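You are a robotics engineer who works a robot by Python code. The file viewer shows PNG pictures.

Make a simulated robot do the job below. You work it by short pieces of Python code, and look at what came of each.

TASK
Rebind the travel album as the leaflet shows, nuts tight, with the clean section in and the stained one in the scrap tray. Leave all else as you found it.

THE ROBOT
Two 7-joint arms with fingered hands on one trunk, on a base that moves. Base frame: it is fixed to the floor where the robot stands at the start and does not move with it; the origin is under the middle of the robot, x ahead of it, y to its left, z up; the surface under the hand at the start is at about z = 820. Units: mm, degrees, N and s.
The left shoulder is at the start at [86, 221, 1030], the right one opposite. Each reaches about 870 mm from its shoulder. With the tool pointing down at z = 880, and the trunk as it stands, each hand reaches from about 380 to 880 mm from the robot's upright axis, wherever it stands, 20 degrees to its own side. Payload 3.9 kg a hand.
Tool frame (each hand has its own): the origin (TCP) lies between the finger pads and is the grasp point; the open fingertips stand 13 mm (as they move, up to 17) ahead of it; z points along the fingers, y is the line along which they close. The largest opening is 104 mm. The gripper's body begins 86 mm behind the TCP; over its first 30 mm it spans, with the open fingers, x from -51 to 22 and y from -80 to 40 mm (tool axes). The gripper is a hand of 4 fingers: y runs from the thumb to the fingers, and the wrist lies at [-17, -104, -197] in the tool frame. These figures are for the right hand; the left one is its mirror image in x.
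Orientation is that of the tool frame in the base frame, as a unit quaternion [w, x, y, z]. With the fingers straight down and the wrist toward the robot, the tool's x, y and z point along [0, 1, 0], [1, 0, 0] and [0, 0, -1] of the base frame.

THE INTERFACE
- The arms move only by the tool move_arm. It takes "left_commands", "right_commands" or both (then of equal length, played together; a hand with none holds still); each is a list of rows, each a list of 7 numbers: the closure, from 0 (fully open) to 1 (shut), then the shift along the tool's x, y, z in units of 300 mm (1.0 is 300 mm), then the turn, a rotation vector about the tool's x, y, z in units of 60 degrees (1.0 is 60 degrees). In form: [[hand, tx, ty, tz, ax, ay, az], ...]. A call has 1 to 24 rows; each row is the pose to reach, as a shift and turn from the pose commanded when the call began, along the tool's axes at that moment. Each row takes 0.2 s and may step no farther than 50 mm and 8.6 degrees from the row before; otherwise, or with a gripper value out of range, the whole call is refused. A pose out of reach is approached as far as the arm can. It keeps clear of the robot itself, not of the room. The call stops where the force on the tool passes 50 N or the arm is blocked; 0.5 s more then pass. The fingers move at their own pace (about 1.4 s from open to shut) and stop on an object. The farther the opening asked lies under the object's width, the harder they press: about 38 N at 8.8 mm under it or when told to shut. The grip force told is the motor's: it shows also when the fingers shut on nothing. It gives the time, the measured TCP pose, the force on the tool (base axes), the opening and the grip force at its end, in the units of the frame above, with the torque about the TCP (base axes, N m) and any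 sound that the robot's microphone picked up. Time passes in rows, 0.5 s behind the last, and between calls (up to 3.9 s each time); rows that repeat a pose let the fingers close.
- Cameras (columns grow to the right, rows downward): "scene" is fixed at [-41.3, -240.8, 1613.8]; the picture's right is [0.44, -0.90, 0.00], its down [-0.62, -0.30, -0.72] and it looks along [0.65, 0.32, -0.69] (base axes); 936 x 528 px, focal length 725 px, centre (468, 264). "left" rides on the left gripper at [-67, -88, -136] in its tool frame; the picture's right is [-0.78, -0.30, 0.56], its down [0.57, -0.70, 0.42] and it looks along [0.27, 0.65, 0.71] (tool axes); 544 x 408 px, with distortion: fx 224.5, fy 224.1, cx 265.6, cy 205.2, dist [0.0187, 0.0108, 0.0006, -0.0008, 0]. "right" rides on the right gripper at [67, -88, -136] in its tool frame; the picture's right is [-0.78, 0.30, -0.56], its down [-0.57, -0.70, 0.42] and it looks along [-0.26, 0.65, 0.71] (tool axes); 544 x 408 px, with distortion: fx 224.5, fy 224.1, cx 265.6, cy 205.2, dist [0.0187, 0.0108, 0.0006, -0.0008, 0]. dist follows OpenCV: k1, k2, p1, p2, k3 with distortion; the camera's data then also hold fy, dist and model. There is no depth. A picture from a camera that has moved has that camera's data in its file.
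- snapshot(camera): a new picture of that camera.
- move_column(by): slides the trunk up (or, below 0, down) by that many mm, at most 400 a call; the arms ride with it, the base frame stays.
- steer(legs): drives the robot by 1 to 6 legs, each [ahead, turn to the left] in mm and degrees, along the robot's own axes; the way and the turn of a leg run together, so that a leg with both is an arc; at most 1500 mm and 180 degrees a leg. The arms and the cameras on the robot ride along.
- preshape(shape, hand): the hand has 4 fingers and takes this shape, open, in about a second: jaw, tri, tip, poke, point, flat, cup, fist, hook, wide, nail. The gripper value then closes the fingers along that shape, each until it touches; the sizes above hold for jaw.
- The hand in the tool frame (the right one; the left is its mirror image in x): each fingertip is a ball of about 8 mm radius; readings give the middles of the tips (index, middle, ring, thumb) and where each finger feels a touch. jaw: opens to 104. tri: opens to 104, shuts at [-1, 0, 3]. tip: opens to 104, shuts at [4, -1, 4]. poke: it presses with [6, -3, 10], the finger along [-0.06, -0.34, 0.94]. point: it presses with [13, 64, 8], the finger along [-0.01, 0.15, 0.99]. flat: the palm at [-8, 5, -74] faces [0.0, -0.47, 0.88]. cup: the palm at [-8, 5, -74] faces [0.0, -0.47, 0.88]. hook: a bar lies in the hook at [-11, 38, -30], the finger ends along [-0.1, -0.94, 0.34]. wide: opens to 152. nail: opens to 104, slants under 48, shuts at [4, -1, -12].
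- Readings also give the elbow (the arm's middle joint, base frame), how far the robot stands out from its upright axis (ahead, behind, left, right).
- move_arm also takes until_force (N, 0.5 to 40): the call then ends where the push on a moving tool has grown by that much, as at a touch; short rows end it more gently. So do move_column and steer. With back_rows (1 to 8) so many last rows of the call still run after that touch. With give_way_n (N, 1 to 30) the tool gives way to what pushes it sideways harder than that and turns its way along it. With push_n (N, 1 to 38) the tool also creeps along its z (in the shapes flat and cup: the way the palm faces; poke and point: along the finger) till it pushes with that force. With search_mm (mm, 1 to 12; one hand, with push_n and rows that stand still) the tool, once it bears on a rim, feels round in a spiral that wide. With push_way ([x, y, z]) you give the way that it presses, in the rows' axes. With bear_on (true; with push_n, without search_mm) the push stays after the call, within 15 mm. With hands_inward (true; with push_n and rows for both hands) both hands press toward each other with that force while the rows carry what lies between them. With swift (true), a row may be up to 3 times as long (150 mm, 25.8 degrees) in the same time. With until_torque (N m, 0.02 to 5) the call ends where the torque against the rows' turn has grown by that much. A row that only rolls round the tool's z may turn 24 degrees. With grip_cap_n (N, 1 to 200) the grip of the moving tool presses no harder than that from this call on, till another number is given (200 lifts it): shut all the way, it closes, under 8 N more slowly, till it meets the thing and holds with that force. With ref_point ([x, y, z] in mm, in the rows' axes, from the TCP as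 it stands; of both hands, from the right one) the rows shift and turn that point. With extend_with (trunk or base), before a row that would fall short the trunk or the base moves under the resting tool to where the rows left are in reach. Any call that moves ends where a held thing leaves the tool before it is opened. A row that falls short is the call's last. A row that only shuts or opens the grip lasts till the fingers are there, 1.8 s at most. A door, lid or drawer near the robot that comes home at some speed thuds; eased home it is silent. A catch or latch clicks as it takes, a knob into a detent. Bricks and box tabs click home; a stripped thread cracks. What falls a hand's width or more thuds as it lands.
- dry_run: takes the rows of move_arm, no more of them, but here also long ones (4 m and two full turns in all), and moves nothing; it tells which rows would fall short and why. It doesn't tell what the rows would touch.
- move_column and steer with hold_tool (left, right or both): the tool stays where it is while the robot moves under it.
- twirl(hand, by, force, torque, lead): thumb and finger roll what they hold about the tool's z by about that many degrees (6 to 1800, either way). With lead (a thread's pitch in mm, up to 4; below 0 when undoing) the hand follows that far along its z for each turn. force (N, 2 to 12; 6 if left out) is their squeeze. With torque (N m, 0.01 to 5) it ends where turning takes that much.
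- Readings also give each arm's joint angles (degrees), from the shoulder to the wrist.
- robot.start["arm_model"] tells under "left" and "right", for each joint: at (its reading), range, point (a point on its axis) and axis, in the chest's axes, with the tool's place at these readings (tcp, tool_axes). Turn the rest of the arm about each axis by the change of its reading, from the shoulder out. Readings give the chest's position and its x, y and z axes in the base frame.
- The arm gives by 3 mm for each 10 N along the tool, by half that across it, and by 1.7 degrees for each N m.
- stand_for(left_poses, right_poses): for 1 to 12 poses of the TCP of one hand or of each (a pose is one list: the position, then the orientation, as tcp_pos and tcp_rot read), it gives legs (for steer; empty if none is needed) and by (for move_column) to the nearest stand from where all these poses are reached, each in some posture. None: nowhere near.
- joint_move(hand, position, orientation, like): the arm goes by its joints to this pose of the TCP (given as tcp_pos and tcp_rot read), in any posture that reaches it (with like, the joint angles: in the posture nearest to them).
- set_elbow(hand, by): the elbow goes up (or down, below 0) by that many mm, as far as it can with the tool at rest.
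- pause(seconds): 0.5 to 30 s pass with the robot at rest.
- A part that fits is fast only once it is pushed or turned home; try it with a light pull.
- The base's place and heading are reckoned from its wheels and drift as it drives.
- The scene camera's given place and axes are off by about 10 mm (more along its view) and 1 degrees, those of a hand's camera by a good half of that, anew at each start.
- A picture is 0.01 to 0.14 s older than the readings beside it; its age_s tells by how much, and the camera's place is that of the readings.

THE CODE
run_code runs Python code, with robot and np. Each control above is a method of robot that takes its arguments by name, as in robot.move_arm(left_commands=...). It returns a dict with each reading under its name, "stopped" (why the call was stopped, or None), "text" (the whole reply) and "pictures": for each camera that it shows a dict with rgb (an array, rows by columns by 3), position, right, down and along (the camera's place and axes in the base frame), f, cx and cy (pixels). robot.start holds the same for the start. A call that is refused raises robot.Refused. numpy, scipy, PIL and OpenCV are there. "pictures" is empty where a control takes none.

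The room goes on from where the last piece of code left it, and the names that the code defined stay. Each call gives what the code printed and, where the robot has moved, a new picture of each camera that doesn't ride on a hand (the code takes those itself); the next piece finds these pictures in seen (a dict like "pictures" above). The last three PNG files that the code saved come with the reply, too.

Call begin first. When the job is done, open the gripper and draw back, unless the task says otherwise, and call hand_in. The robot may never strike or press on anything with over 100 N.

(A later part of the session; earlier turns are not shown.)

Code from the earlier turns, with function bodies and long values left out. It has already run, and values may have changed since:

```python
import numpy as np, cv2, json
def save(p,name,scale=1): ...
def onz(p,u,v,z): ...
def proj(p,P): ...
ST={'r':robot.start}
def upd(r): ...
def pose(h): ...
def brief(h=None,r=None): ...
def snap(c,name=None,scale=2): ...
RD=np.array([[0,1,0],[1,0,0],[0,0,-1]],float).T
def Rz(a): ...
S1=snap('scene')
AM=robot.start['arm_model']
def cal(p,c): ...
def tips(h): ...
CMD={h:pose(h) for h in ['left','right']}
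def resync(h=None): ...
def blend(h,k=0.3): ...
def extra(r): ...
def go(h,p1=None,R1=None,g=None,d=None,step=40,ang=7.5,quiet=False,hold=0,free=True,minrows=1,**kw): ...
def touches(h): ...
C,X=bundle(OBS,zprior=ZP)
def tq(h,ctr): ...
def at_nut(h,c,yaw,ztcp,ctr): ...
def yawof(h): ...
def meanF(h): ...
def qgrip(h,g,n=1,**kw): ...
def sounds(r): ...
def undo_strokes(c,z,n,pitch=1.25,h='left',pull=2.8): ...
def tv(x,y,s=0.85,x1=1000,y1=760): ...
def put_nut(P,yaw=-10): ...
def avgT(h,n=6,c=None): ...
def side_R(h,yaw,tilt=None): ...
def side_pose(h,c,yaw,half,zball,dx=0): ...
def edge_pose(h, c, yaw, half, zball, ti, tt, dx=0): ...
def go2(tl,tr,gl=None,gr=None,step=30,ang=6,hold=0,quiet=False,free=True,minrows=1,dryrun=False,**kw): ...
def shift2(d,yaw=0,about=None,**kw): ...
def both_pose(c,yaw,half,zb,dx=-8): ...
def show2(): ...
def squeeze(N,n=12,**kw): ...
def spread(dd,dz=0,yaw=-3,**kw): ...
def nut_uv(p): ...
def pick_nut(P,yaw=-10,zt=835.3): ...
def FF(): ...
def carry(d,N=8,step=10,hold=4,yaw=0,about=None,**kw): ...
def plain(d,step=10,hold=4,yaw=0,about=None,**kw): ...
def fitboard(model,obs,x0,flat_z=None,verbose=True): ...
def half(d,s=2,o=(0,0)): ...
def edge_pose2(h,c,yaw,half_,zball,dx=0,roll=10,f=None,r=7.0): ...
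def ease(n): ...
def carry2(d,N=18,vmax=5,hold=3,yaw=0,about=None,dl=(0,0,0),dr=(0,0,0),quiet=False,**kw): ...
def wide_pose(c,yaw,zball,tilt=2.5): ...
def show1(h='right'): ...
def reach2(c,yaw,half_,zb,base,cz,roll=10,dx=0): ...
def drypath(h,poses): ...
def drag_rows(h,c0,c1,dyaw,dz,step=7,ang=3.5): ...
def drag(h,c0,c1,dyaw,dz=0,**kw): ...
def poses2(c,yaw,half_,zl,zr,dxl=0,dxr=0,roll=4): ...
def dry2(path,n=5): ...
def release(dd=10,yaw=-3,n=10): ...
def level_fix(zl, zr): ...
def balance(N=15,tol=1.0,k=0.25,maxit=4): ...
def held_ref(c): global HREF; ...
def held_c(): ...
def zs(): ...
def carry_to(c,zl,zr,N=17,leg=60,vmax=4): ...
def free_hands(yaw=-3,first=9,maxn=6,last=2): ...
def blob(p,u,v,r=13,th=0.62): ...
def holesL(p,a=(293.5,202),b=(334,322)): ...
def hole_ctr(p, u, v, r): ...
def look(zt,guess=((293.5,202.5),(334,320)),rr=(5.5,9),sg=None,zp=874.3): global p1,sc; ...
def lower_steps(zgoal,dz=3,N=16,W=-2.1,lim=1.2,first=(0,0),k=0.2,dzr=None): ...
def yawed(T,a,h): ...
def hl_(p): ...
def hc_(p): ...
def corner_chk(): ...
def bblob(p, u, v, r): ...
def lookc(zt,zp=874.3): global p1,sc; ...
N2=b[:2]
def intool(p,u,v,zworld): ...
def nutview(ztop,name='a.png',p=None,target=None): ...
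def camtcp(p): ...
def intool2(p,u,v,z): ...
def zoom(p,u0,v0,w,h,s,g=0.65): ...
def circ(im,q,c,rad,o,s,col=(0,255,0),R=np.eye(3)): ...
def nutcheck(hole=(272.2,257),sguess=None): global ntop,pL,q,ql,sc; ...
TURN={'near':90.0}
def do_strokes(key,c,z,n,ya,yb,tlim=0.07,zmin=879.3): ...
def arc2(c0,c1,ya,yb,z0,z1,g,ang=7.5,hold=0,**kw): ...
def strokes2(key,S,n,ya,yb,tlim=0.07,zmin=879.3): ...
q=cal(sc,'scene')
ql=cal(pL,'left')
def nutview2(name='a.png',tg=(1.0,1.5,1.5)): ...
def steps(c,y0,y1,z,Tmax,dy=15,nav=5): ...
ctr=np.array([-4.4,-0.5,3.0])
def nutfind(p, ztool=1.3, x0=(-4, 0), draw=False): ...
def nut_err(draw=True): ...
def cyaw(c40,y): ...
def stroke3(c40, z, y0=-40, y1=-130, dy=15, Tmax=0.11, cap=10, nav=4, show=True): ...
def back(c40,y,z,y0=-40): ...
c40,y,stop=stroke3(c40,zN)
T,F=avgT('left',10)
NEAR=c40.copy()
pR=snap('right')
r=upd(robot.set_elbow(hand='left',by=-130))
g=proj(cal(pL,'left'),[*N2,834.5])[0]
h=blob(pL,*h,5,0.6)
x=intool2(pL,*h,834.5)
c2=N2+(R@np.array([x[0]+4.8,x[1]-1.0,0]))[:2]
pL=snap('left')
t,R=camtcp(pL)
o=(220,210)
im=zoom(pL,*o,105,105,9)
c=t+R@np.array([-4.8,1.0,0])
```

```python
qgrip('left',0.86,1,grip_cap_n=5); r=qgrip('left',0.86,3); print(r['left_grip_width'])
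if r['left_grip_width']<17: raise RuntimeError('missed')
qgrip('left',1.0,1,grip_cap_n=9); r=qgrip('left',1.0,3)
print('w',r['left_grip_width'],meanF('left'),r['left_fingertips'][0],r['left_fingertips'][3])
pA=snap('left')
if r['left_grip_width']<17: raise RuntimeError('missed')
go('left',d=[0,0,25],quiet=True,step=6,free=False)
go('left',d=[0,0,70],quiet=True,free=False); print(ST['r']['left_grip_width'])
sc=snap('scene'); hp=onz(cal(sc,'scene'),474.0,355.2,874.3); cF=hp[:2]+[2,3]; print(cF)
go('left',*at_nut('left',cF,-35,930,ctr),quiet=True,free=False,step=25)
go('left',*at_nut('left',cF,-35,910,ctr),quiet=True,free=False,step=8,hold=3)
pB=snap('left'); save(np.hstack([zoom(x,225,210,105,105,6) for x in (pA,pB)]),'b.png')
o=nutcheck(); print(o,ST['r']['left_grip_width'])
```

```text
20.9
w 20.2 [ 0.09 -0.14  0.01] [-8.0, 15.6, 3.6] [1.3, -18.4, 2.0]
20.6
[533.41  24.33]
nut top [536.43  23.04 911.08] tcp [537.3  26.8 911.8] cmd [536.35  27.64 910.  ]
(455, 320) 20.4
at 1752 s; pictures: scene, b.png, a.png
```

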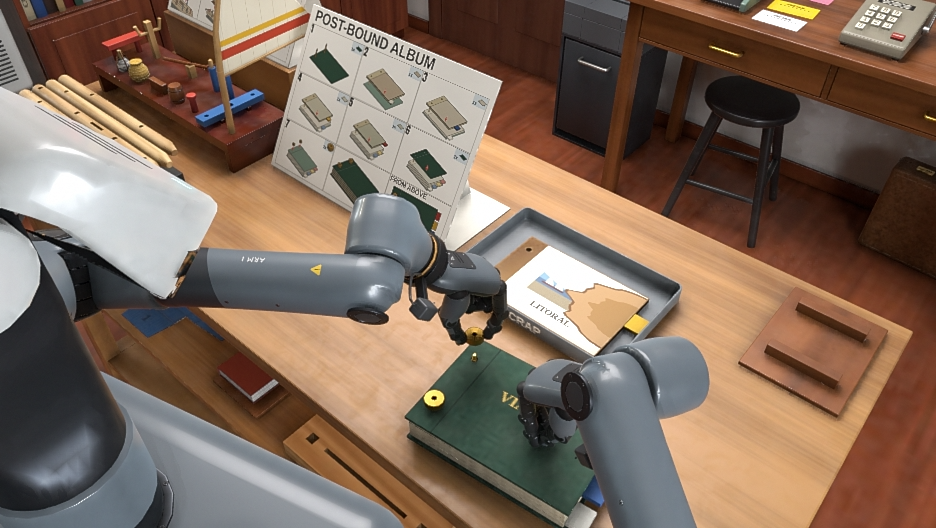

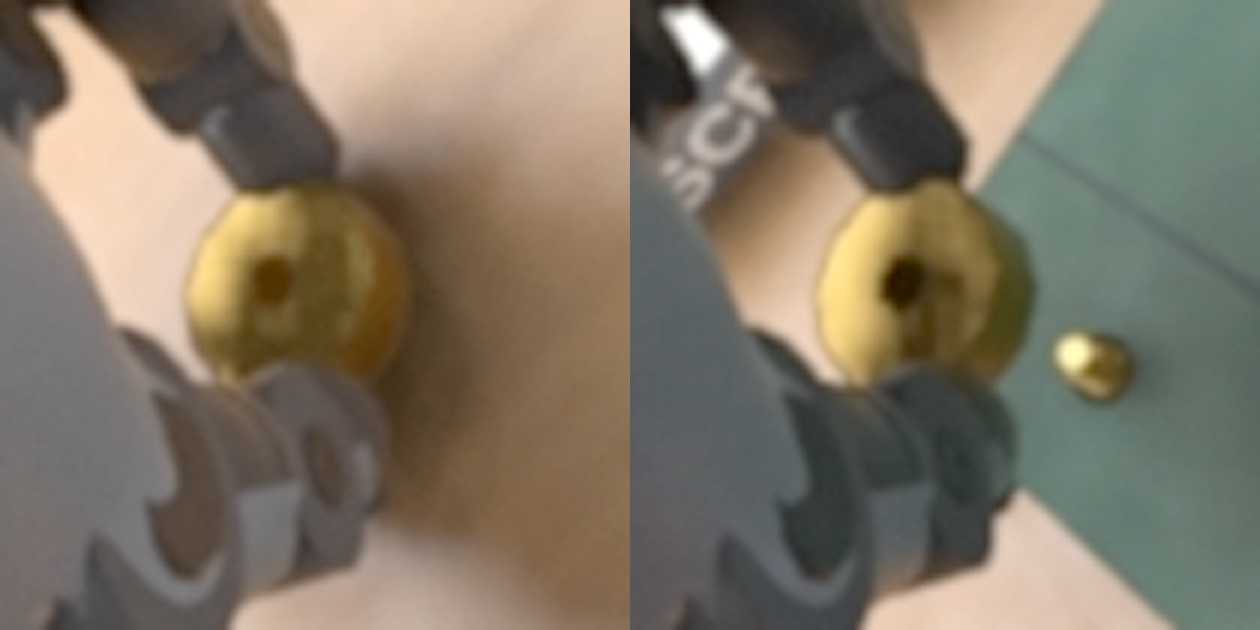

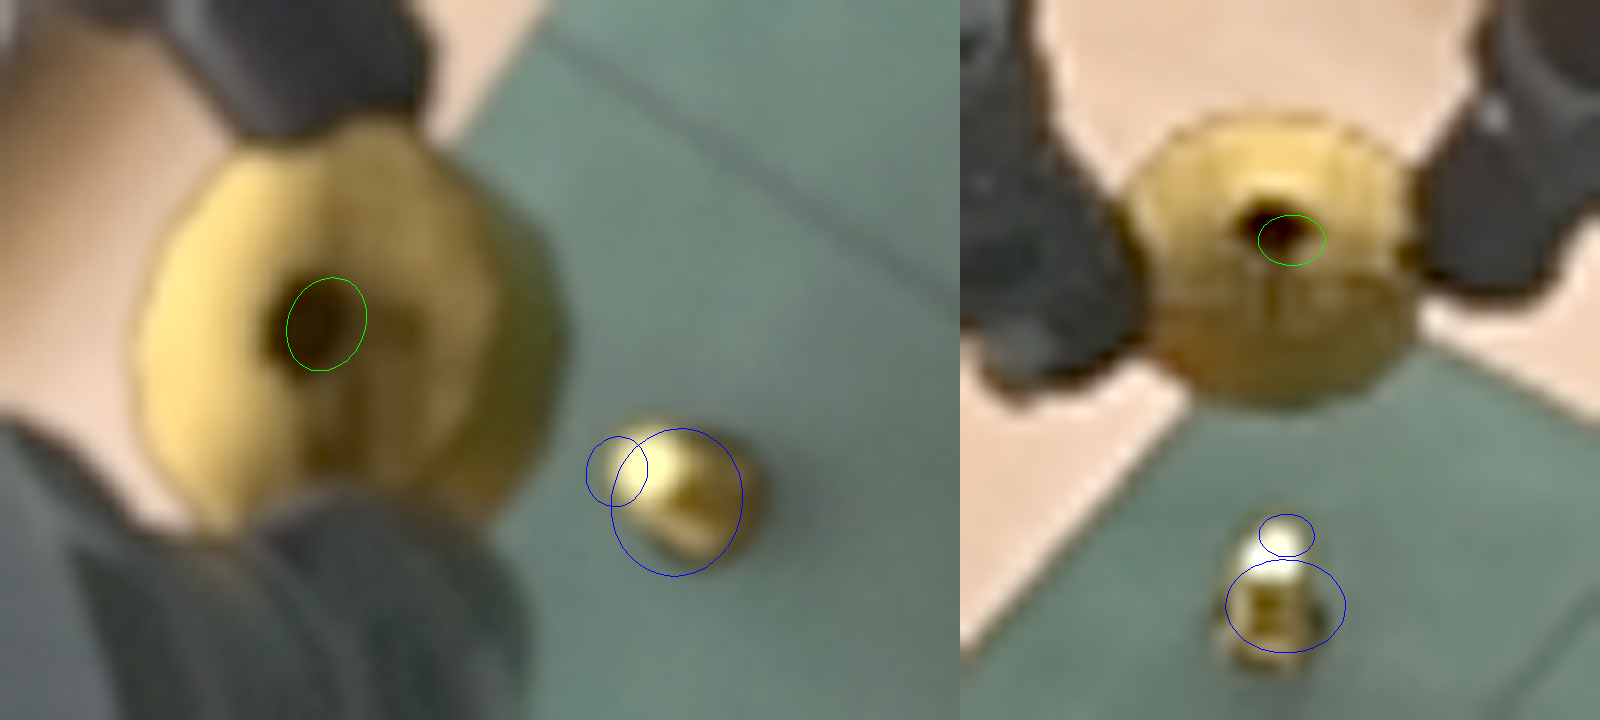

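```python
HOLE=(270.7,257.1); t,R=camtcp(pL)
nl=onz(ql,*HOLE,t[2]-1.5); pl=onz(ql,298.75,268.75,874.3); ns=onz(q,474.5,334.06,nl[2]); ps=onz(q,474.5,354.4,874.3)
print(nl,pl,pl-nl); print(ns,ps,ps-ns); print(R.T@(nl-t))
d=((pl-nl)*0.65+(ps-ns)*0.35)[:2]
go('left',d=[d[0],d[1],-6],quiet=True,step=2,hold=4,free=False)
o=nutcheck(HOLE); print(o)
```

```text
[537.53  23.6  911.08] [534.77  21.76 874.3 ] [ -2.76  -1.84 -36.78]
[535.7   23.09 911.08] [532.94  21.34 874.3 ] [ -2.76  -1.75 -36.78]
[-3.26  1.86  1.51]
nut top [534.49  21.79 905.11] tcp [534.7  24.4 905.9] cmd [533.59  25.84 904.  ]
(455, 324)
at 1754 s; pictures: scene, a.png
```

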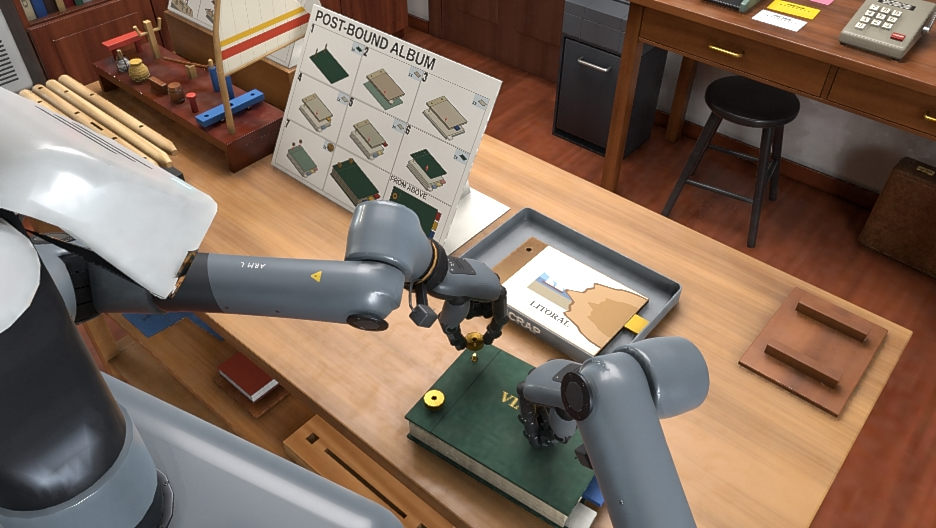

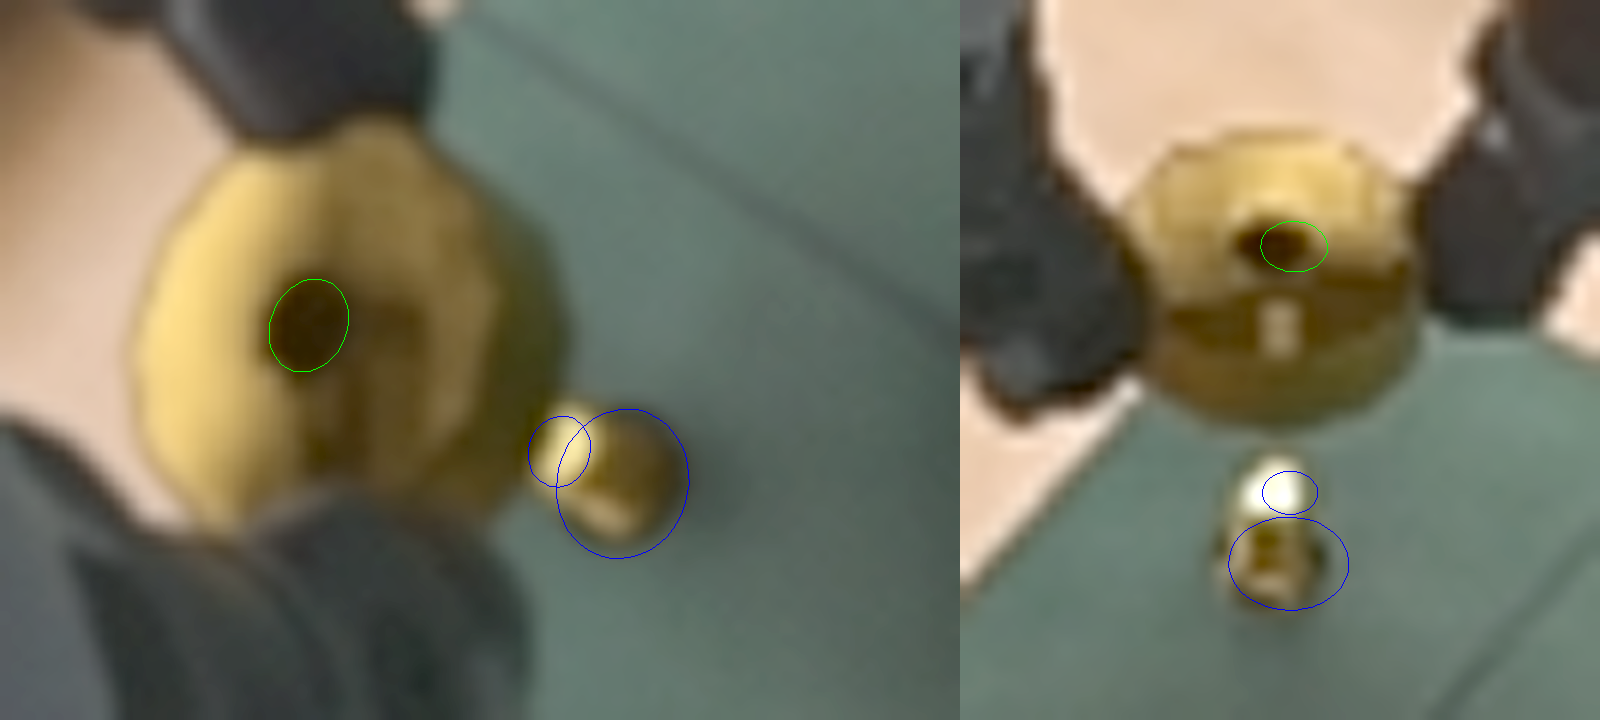

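```python
go('left',d=[0.2,-0.1,-11],quiet=True,step=3,hold=2,free=False); C0=CMD['left']
r=go('left',d=[0,0,-11],quiet=True,step=0.7,until_force=1.5,free=False)
r=qgrip('left',1.0,3); show1('left'); print(sounds(r)); pC=snap('left'); print(camtcp(pC)[0],C0[0],nutfind(pC)); save(zoom(pC,225,210,105,105,8),'b.png')
```

```text
left pos [534.5, 25.8, 884.9] rot [0.002, 0.887, 0.462, 0.0] F [1.3, -1.2, -0.4] T [-0.01, -0.05, -0.02] w 20.6 gf 9.1 J [43.1, 48.1, -59.8, 118.1, 36.9, -62.7, 42.1]
STOPPED: stopped in row 15 (left hand): the force on the tool changed by as much as was asked; the commanded pose now lies on the row's line, as far along as the tool got
  > left_touch: [[-6.7, 10.7, 3.8], -, -, [-1.2, -12.3, 1.5]]
  > right_still pressing with: 18
  > right_touch: [[7.8, 9.9, 7.8], -, -, -]
  > stopped in row 15 (left hand): the force on the tool changed by as much as was asked; the commanded pose now lies on the row's line, as far along as the tool got
[[543.    10.19 881.37]
 [539.68  36.69 942.07]
 [547.67  51.99 948.73]
 [520.44  37.08 882.93]] F [-0.09 -0.7  -1.63] T [-0.04, 0.03, -0.02] w 20.6 9.1
touch [array([539.64,  13.76, 881.25]), None, None, array([523.88,  32.24, 882.96])]
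[]
[534.27  25.37 885.97] [533.79  25.74 893.  ] [-3.34  3.07]
at 1759 s; pictures: scene, b.png
```

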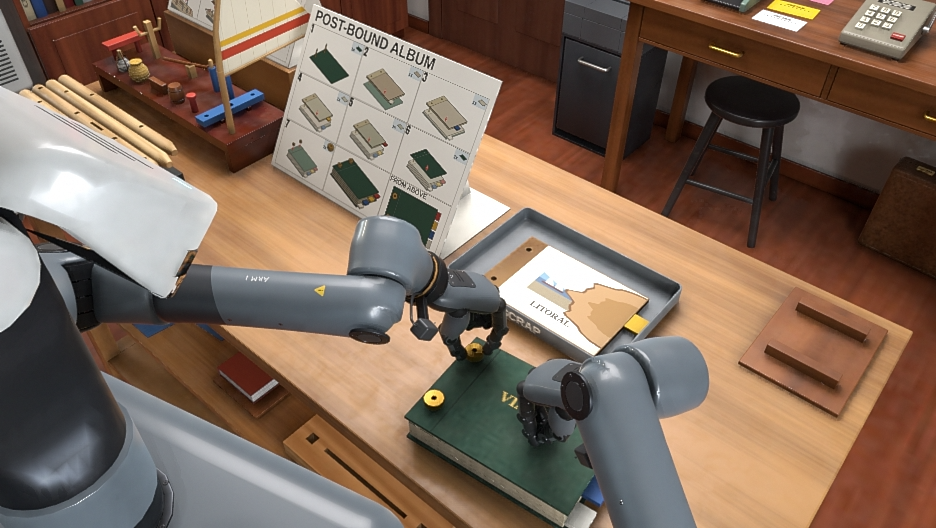

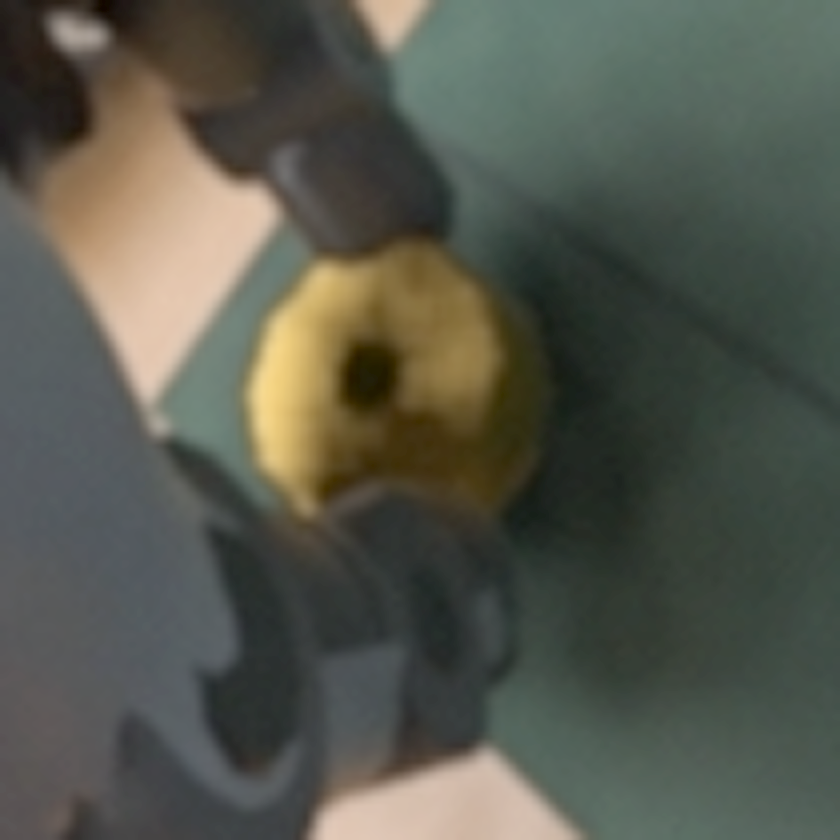

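```python
cF=(C0[0]+C0[1]@ctr)[:2]+[0.2,-0.3]; print(cF)
z=883.0
go('left',*at_nut('left',cF,-35,z,ctr),quiet=True,free=False,hold=4); print(meanF('left'))
cy=lambda y: cF+np.array([-1.5,0.3])*(-35-y)/90
for y0,y1 in ((-35,-55),(-55,-78),(-78,-100)):
    r=arc2(cy(y0),cy(y1),y0,y1,z,z-0.06,1.0,hold=4); z-=0.06
    print(y1,pose('left')[1].T@meanF('left'),tq('left',ctr),r['left_grip_width'],r['left_tcp_pos'],nutfind(snap('left')),sounds(r))
r=go('left',d=[0,0,3.0],quiet=True,free=False,hold=5); print('pull',meanF('left'),r['left_tcp_pos'],sounds(r))
r=go('left',d=[0,0,-3.0],quiet=True,free=False,hold=3); print(meanF('left'),meanF('right'))
TURN['far']=65
```

```text
[531.05  22.12]
[0.76 0.4  1.45]
-55 [ 2.47 -0.82 -2.18] [ 0.08 -0.01  0.02] 19.6 [534.1, 22.8, 884.8] [-2.82  1.97] []
-78 [ 1.87 -2.47 -0.9 ] [-0.01 -0.01  0.04] 19.5 [534.8, 22.8, 885.1] [-2.92  1.58] []
-100 [ 0.5  -3.55 -1.13] [ 0.01  0.   -0.01] 19.5 [535.1, 20.4, 883.8] [-2.86  0.52] []
pull [ 1.89  2.22 -1.77] [534.4, 20.4, 885.6] []
[1.71 2.94 1.7 ] [ 0.89  3.24 17.09]
at 1768 s; pictures: scene
```

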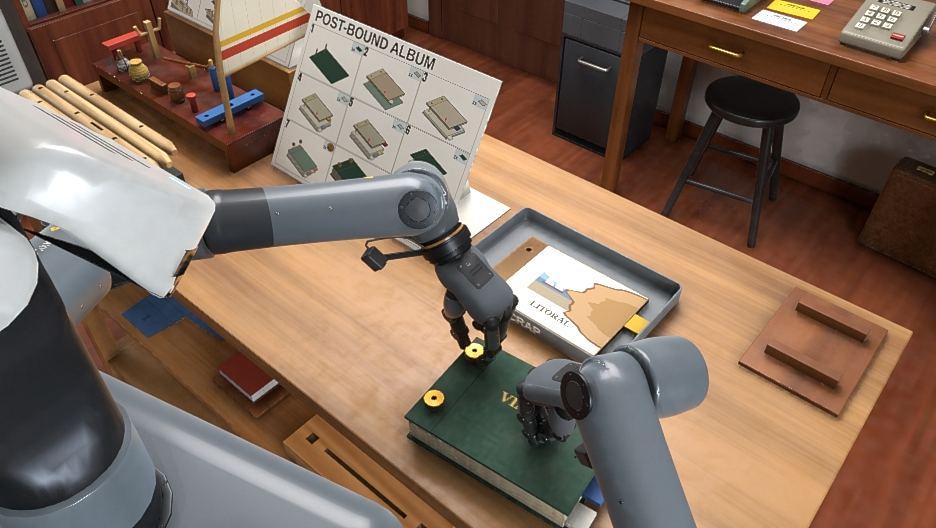

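```python
qgrip('left',0.62,2); zF=883.2
cF=cy(-100); prev=-100; ims=[]; CY={}
for y in (-100,-125,-95,-65,-35,-65,-95,-125):
    if y!=prev: arc2(cF,cF,prev,y,zF,zF,0.62,hold=3)
    prev=y; e,x,zi=nut_err(); ims.append(zi); CY.setdefault(y,[]).append(cF+e); print(y,x,cF+e,meanF('left'))
    if len(ims)==1: cF=cF+e
save(np.vstack([np.hstack(ims[:4]),np.hstack(ims[4:])]),'a.png'); brief('left')
```

```text
-100 [-2.53  0.03] [531.98  22.95] [0.64 1.09 0.22]
-125 [-4.51  1.18] [531.79  22.86] [0.24 0.09 0.14]
-95 [-3.61  0.89] [532.78  22.99] [ 0.21 -0.01 -0.2 ]
-65 [-3.22  1.95] [533.45  22.58] [-0.05  0.29  0.45]
-35 [-3.81  1.58] [532.8  23.1] [-0.16  0.03 -0.11]
-65 [-3.91  1.26] [532.54  22.91] [-0.33 -0.2  -0.03]
-95 [-4.32  0.86] [532.07  23.08] [-0.1  -0.32 -0.19]
-125 [-3.81  0.75] [532.61  22.81] [ 0.21  0.38 -0.3 ]
left pos [534.5, 18.4, 884.2] rot [0.001, 0.954, -0.301, 0.001] F [0.0, 0.7, -0.7] T [0.0, -0.03, 0.01] w 40.9 gf 0.0 J [62.7, 37.0, -58.7, 83.3, 106.9, -80.7, -73.6]
at 1780 s; pictures: scene, a.png
```

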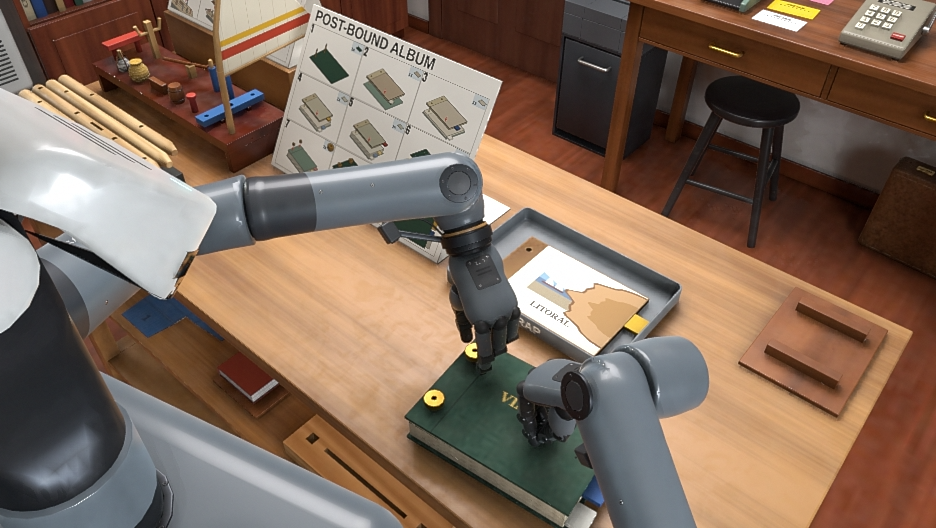

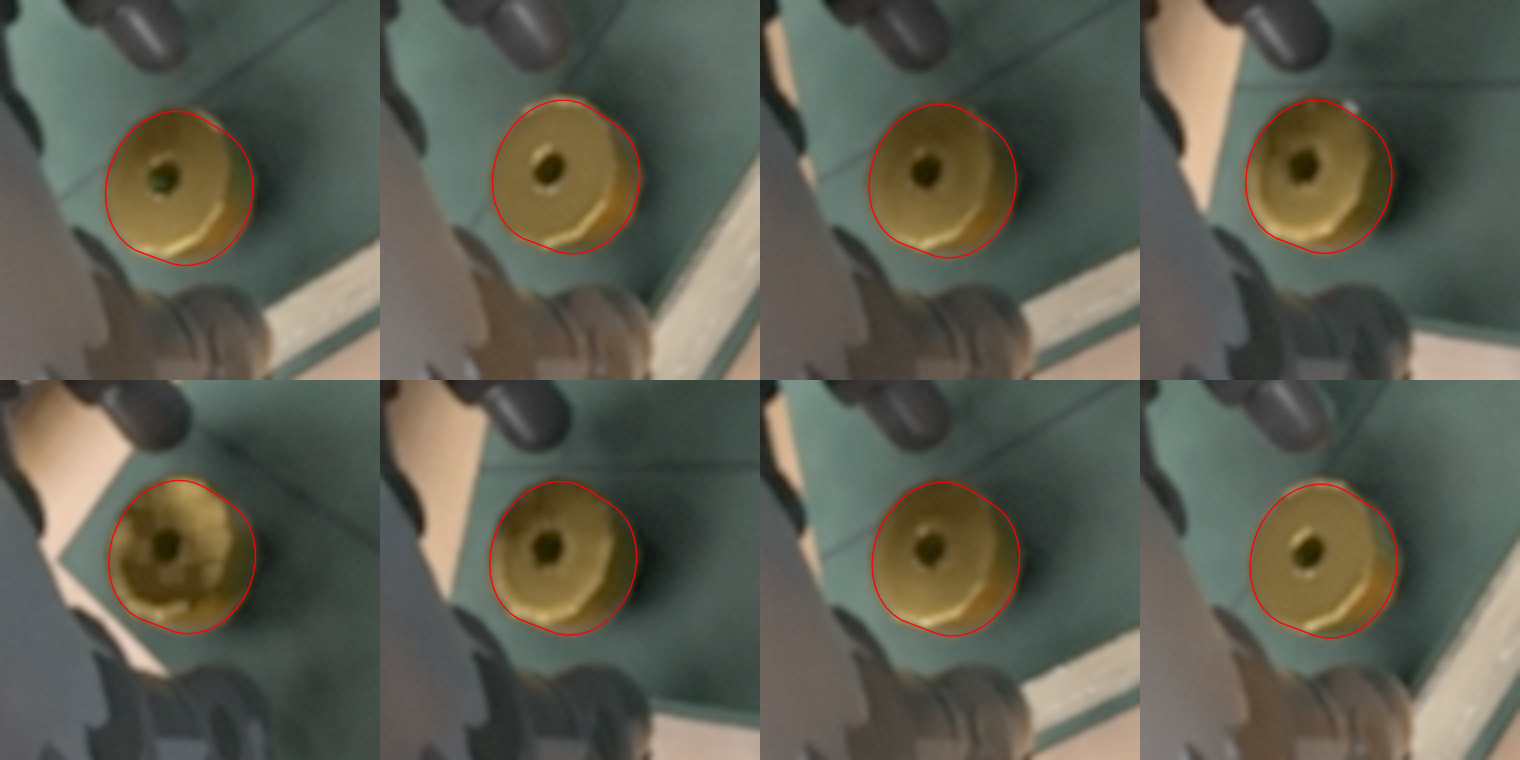

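```python
SF={'a':np.array([532.8,23.1]),'b':np.array([532.2,22.9]),'z':883.2,'y':-125}
def strokes4(key,S,n,ya=-35,yb=-125,Tmax=0.055,zmin=879.2):
    for i in range(n):
        cs=S['a']+(S['b']-S['a'])*(S['y']-ya)/(yb-ya)
        arc2(cs,S['a'],S['y'],ya,S['z'],S['z'],0.64,ang=8.3,hold=2); S['y']=ya
        e,xa,_=nut_err()
        if np.linalg.norm(e)>4: print('finder?',xa); return 'find'
        S['a']=S['a']+0.6*e
        if np.linalg.norm(e)>1.2: go('left',*at_nut('left',S['a'],ya,S['z'],ctr),quiet=True,free=False,hold=2)
        qgrip('left',0.88,1,grip_cap_n=6); qgrip('left',1.0,1,grip_cap_n=9); r=qgrip('left',1.0,1); s=sounds(r)
        if r['left_grip_width']<16: return 'grip'
        z1=max(zmin,S['z']-(ya-yb)/360)
        r=arc2(S['a'],S['b'],ya,yb,S['z'],z1,1.0,hold=2,until_torque=0.1); s+=sounds(r); S['z']=z1
        st=r['stopped']; S['y']=yawof('left') if st else yb; TURN[key]+=ya-S['y']
        T,F=avgT('left',3); w=ST['r']['left_grip_width']; e,xh,_=nut_err()
        qgrip('left',0.64,2); e,xb,_=nut_err()
        print('turn %.0f z %.2f T %.3f'%(TURN[key],z1,T[2]),'Ftool',pose('left')[1].T@F,'w',w,'nut',xa,xh,xb,s)
        if not st and np.linalg.norm(e)<4: S['b']=S['b']+0.5*e
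        if st: return st
        if T[2]>Tmax: return 'torque'
        if w<16 or np.linalg.norm(F[:2])>5: return 'slip'
print(strokes4('far',SF,7)); print(SF,meanF('right')); brief('left')
```

```text
turn 155 z 882.95 T 0.029 Ftool [ 0.18  1.01 -0.37] w 19.9 nut [-4.52  1.08] [-4.36  1.01] [-4.05  1.35] []
turn 245 z 882.70 T -0.005 Ftool [-0.38  1.08 -0.  ] w 20.8 nut [-4.63  0.79] [-4.95  1.19] [-4.97  1.75] []
turn 335 z 882.45 T -0.031 Ftool [ 0.1  -1.25 -1.  ] w 21.3 nut [-4.41  1.15] [-4.73  1.01] [-4.17  1.13] []
turn 425 z 882.20 T -0.005 Ftool [-0.86 -1.92  0.57] w 19.2 nut [-5.32  0.21] [-4.3   0.55] [-4.24  1.05] []
turn 515 z 881.95 T 0.005 Ftool [ 0.1  -1.94  0.14] w 19.2 nut [-4.4   1.83] [-4.33  1.53] [-4.6   1.24] []
turn 605 z 881.70 T 0.027 Ftool [ 1.04 -0.73  0.13] w 19.5 nut [-4.53  1.29] [-4.33  1.43] [-4.11  1.34] []
turn 695 z 881.45 T 0.023 Ftool [-0.08 -0.64  0.  ] w 21.0 nut [-4.15  1.41] [-4.33  1.09] [-4.29  1.16] []
None
{'a': array([532.77,  22.27]), 'b': array([531.77,  21.97]), 'z': 881.45, 'y': -125} [ 1.2   3.87 16.97]
left pos [535.5, 18.1, 882.8] rot [-0.001, 0.954, -0.299, 0.002] F [0.4, 1.1, -0.4] T [0.0, 0.03, -0.01] w 37.7 gf 0.0 J [72.5, 40.6, -72.4, 82.8, 118.4, -72.5, -76.8]
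at 1854 s; pictures: scene
```

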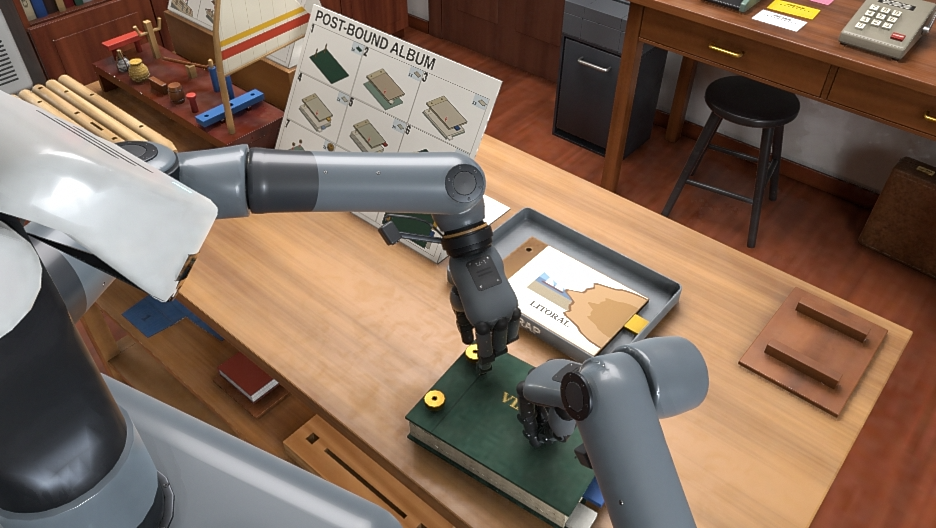

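```python
print(strokes4('far',SF,10)); print(SF,meanF('right')); brief('left')
```

```text
turn 785 z 881.20 T 0.034 Ftool [-0.41 -1.75 -0.47] w 19.8 nut [-4.22  0.72] [-4.36  1.03] [-4.11  0.99] []
turn 875 z 880.95 T 0.033 Ftool [ 0.39 -0.6  -1.37] w 19.1 nut [-5.26  0.98] [-4.89  1.16] [-4.59  1.63] []
turn 965 z 880.70 T -0.020 Ftool [0.91 0.83 0.63] w 18.8 nut [-5.16  1.33] [-4.81  0.46] [-4.04  1.09] []
turn 1055 z 880.45 T 0.022 Ftool [-0.28 -1.27 -0.7 ] w 19.6 nut [-4.62  0.15] [-4.67  0.53] [-4.22  1.16] []
turn 1145 z 880.20 T 0.022 Ftool [ 1.64 -1.09  0.26] w 20.8 nut [-4.75  1.6 ] [-4.73  1.28] [-4.13  1.71] []
turn 1235 z 879.95 T 0.011 Ftool [ 0.85 -0.88 -0.26] w 19.5 nut [-4.78  0.32] [-4.87  0.87] [-4.88  1.69] []
turn 1325 z 879.70 T -0.001 Ftool [-0.71  1.6   0.23] w 22.4 nut [-5.26  1.47] [-4.6   1.35] [-4.19  1.73] []
turn 1415 z 879.45 T 0.035 Ftool [-1.39 -1.2  -6.39] w 0.0 nut [-4.58  1.69] [ 9.52 30.69] [9.58 2.31] []
slip
{'a': array([531.72,  20.48]), 'b': array([531.17,  20.56]), 'z': 879.45, 'y': -125} [-2.08 -2.67 12.53]
left pos [533.8, 16.1, 883.7] rot [-0.001, 0.953, -0.303, -0.001] F [0.8, 0.5, -0.1] T [-0.01, -0.03, -0.03] w 36.4 gf 0.0 J [81.6, 41.1, -84.8, 81.4, 129.4, -66.7, -81.7]
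at 1941 s; pictures: scene
```

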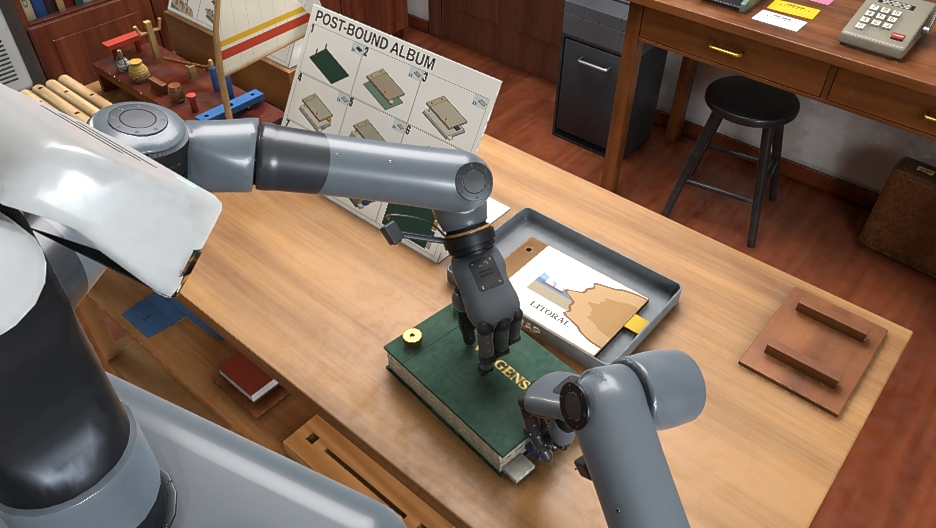

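```python
r=ST['r']; print(r['text'])
pL=snap('left','L.png'); pR=snap('right','R.png')
print(tips('right'),tips('left'))
```

```text
t: 1940.6
left_tcp_pos: [533.8, 16.1, 883.7]
left_tcp_rot: [-0.001, 0.953, -0.303, -0.001]
left_wrist_force: [0.8, 0.5, -0.1]
left_mean force: [-0.15, 0.14, -0.03]
left_wrist_torque: [-0.01, -0.03, -0.03]
left_grip_width: 36.4
left_grip_force: 0.0
left_shape: tip
left_fingertips: [[-9.0, 24.8, 3.9], [10.9, -3.7, -45.1], [30.4, -7.0, -54.2], [-0.7, -26.9, 2.8]]
left_joint angles: [81.6, 41.1, -84.8, 81.4, 129.4, -66.7, -81.7]
left_elbow: [364.3, 314.2, 1197.2]
right_tcp_pos: [450.2, -114.3, 858.3]
right_tcp_rot: [-0.002, 0.173, 0.985, -0.001]
right_wrist_force: [0.0, -0.5, 2.6]
right_mean force: [-2.08, -2.67, 12.53]
right_still pressing with: 18
right_wrist_torque: [0.0, -0.1, -0.02]
right_grip_width: 0.1
right_grip_force: 19.7
right_shape: jaw
right_fingertips: [[5.5, -7.1, 0.8], [-11.5, -3.2, -0.8], [-29.9, 4.0, 1.1], [0.9, 15.2, -7.5]]
right_touch: [-, [-8.1, 20.4, -8.5], [-33.8, 5.0, 6.3], -]
right_joint angles: [7.8, 36.3, -22.0, 127.0, 56.5, -80.4, -24.8]
right_elbow: [138.7, -384.7, 954.5]
left joints allow a turn about the tool's z of: [120.0, -50.0]
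trunk travel left (down, up): [-642.0, 298.0]
robot x, y, heading: [2.4, 0.6, 0.2]
stands out: [665.0, 235.0, 389.0, 459.0]
chest position: [-1.2, -0.3, 1188.8]
chest axes: [[1.0, 0.0003, 0.0003], [-0.0003, 1.0, 0.0003], [-0.0003, -0.0003, 1.0]]
[[ 442.61 -119.1   857.54]
 [ 459.92 -121.23  859.07]
 [ 479.67 -120.73  857.08]
 [ 454.57  -99.69  865.76]] [[512.13   1.06 879.79]
 [544.89  12.71 928.78]
 [562.73   4.12 937.83]
 [548.76  38.47 880.94]]
at 1941 s; pictures: L.png, R.png
```

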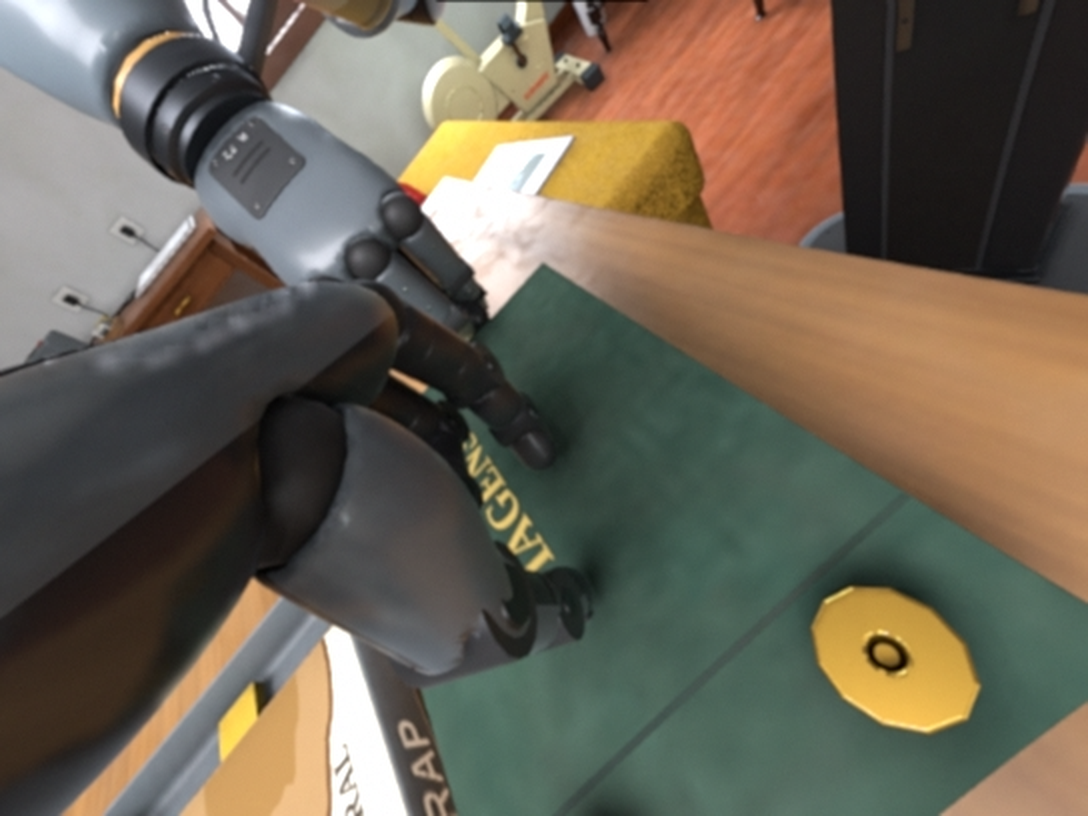

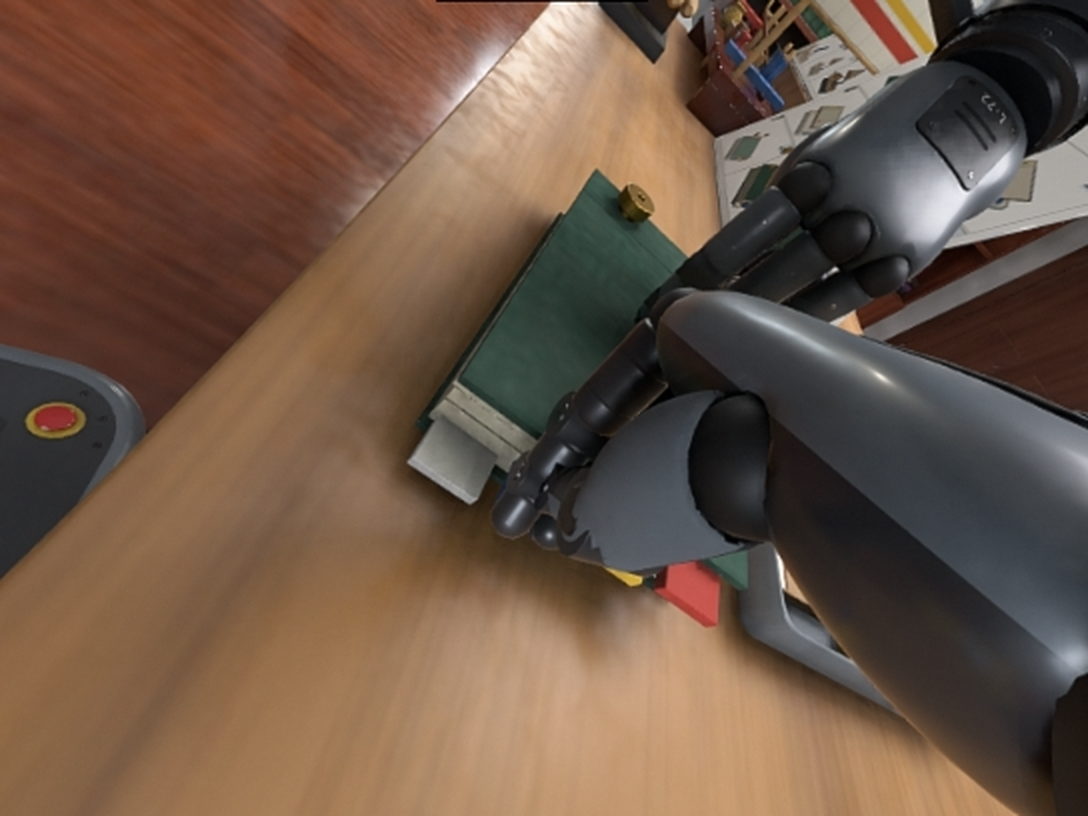

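```python
resync('right')
go('right',d=[0,-8,8],quiet=True,step=3,free=False,hold=1); print(meanF('right'),touches('right'))
go('right',d=[0,-15,50],quiet=True,step=8,free=False); print(meanF('right'))
qgrip('right',0.3,3); print(ST['r']['right_fingertips'])
go('left',d=[0,0,70],quiet=True,step=12,free=False)
go('left',*at_nut('left',[500,60],-40,990,ctr),quiet=True,free=False,hold=1)
go('right',[420,-230,980],Rz(30)@RD,quiet=True,hold=1)
pL=snap('left','L.png'); pR=snap('right','R.png')
```

```text
[-0.3  0.1 -0.1] []
[ 0.  -0.8  0.6]
[[10.7, 44.5, 4.5], [-11.0, 44.2, 4.1], [-33.3, 44.3, -0.2], [-0.1, -44.9, 2.6]]
right pos [424.9, -220.7, 968.5] rot [0.002, 0.475, 0.88, 0.001] F [-0.1, -0.1, 0.0] T [-0.01, -0.02, -0.04] w 72.4 gf 0.2 J [4.6, 0.4, 3.9, 143.9, 23.1, -114.9, -19.6]
  > right hand out of reach, approached as far as the arm can: row 6 (row 6: joint 4, 6 at its end (1 is at the shoulder); short by 10.0 mm and 3.0 degrees)
Traceback (most recent call last):
  File "code190", line 7, in <module>
    go('right',[420,-230,980],Rz(30)@RD,quiet=True,hold=1)
    ~~^^^^^^^^^^^^^^^^^^^^^^^^^^^^^^^^^^^^^^^^^^^^^^^^^^^^
  File "code16", line 34, in go
    if 'out of reach' in r['text'] or (r['stopped'] and 'until_force' not in kw and 'until_torque' not in kw): raise RuntimeError('move fell short')
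                                                                                                               ^^^^^^^^^^^^^^^^^^^^^^^^^^^^^^^^^^^^^
RuntimeError: move fell short
at 1952 s; pictures: scene
```

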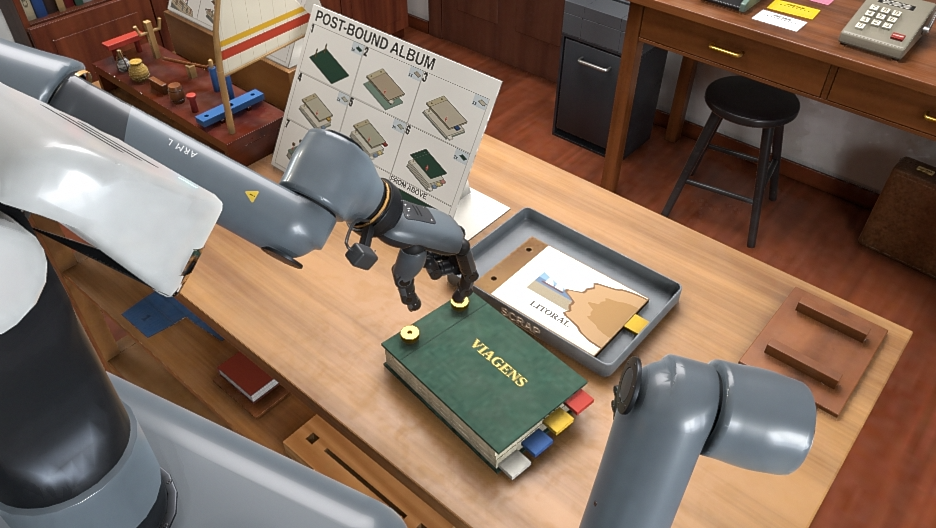

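```python
resync('right'); sc=seen['scene']; print({k:np.round(v,1) for k,v in X.items()})
pL=snap('left','L.png'); pR=snap('right')
save(zoom(sc,365,270,250,225,4,0.8),'a.png')
s1=S1['rgb'] if isinstance(S1,dict) else S1
save(np.hstack([cv2.resize(x[170:400,420:720],None,fx=2.5,fy=2.5,interpolation=cv2.INTER_CUBIC) for x in (s1,sc['rgb'])]),'b.png')
```

```text
{'A': array([550.3,  44. , 865.2]), 'B': array([391.3,  55.3, 864.1]), 'C': array([ 535. , -184.6,  865.4]), 'D': array([ 376. , -174.5,  864.7]), 'E1': array([ 926.8, -346.6,  856.2]), 'E2': array([ 897.9, -492.7,  849.7]), 'E3': array([ 674.5, -434.4,  859.5]), 'E4': array([ 715.8, -290. ,  855.1]), 'H1': array([ 910.1, -370. ,  850. ]), 'H2': array([ 884.8, -457.8,  853.5]), 'LB': array([900.3, 130.4, 820.9]), 'LT': array([ 865.5,  140.2, 1082.9]), 'N1': array([515.1,  26.8, 878.9]), 'N2': array([424.9,  32.7, 879.3])}
at 1952 s; pictures: L.png, a.png, b.png
```

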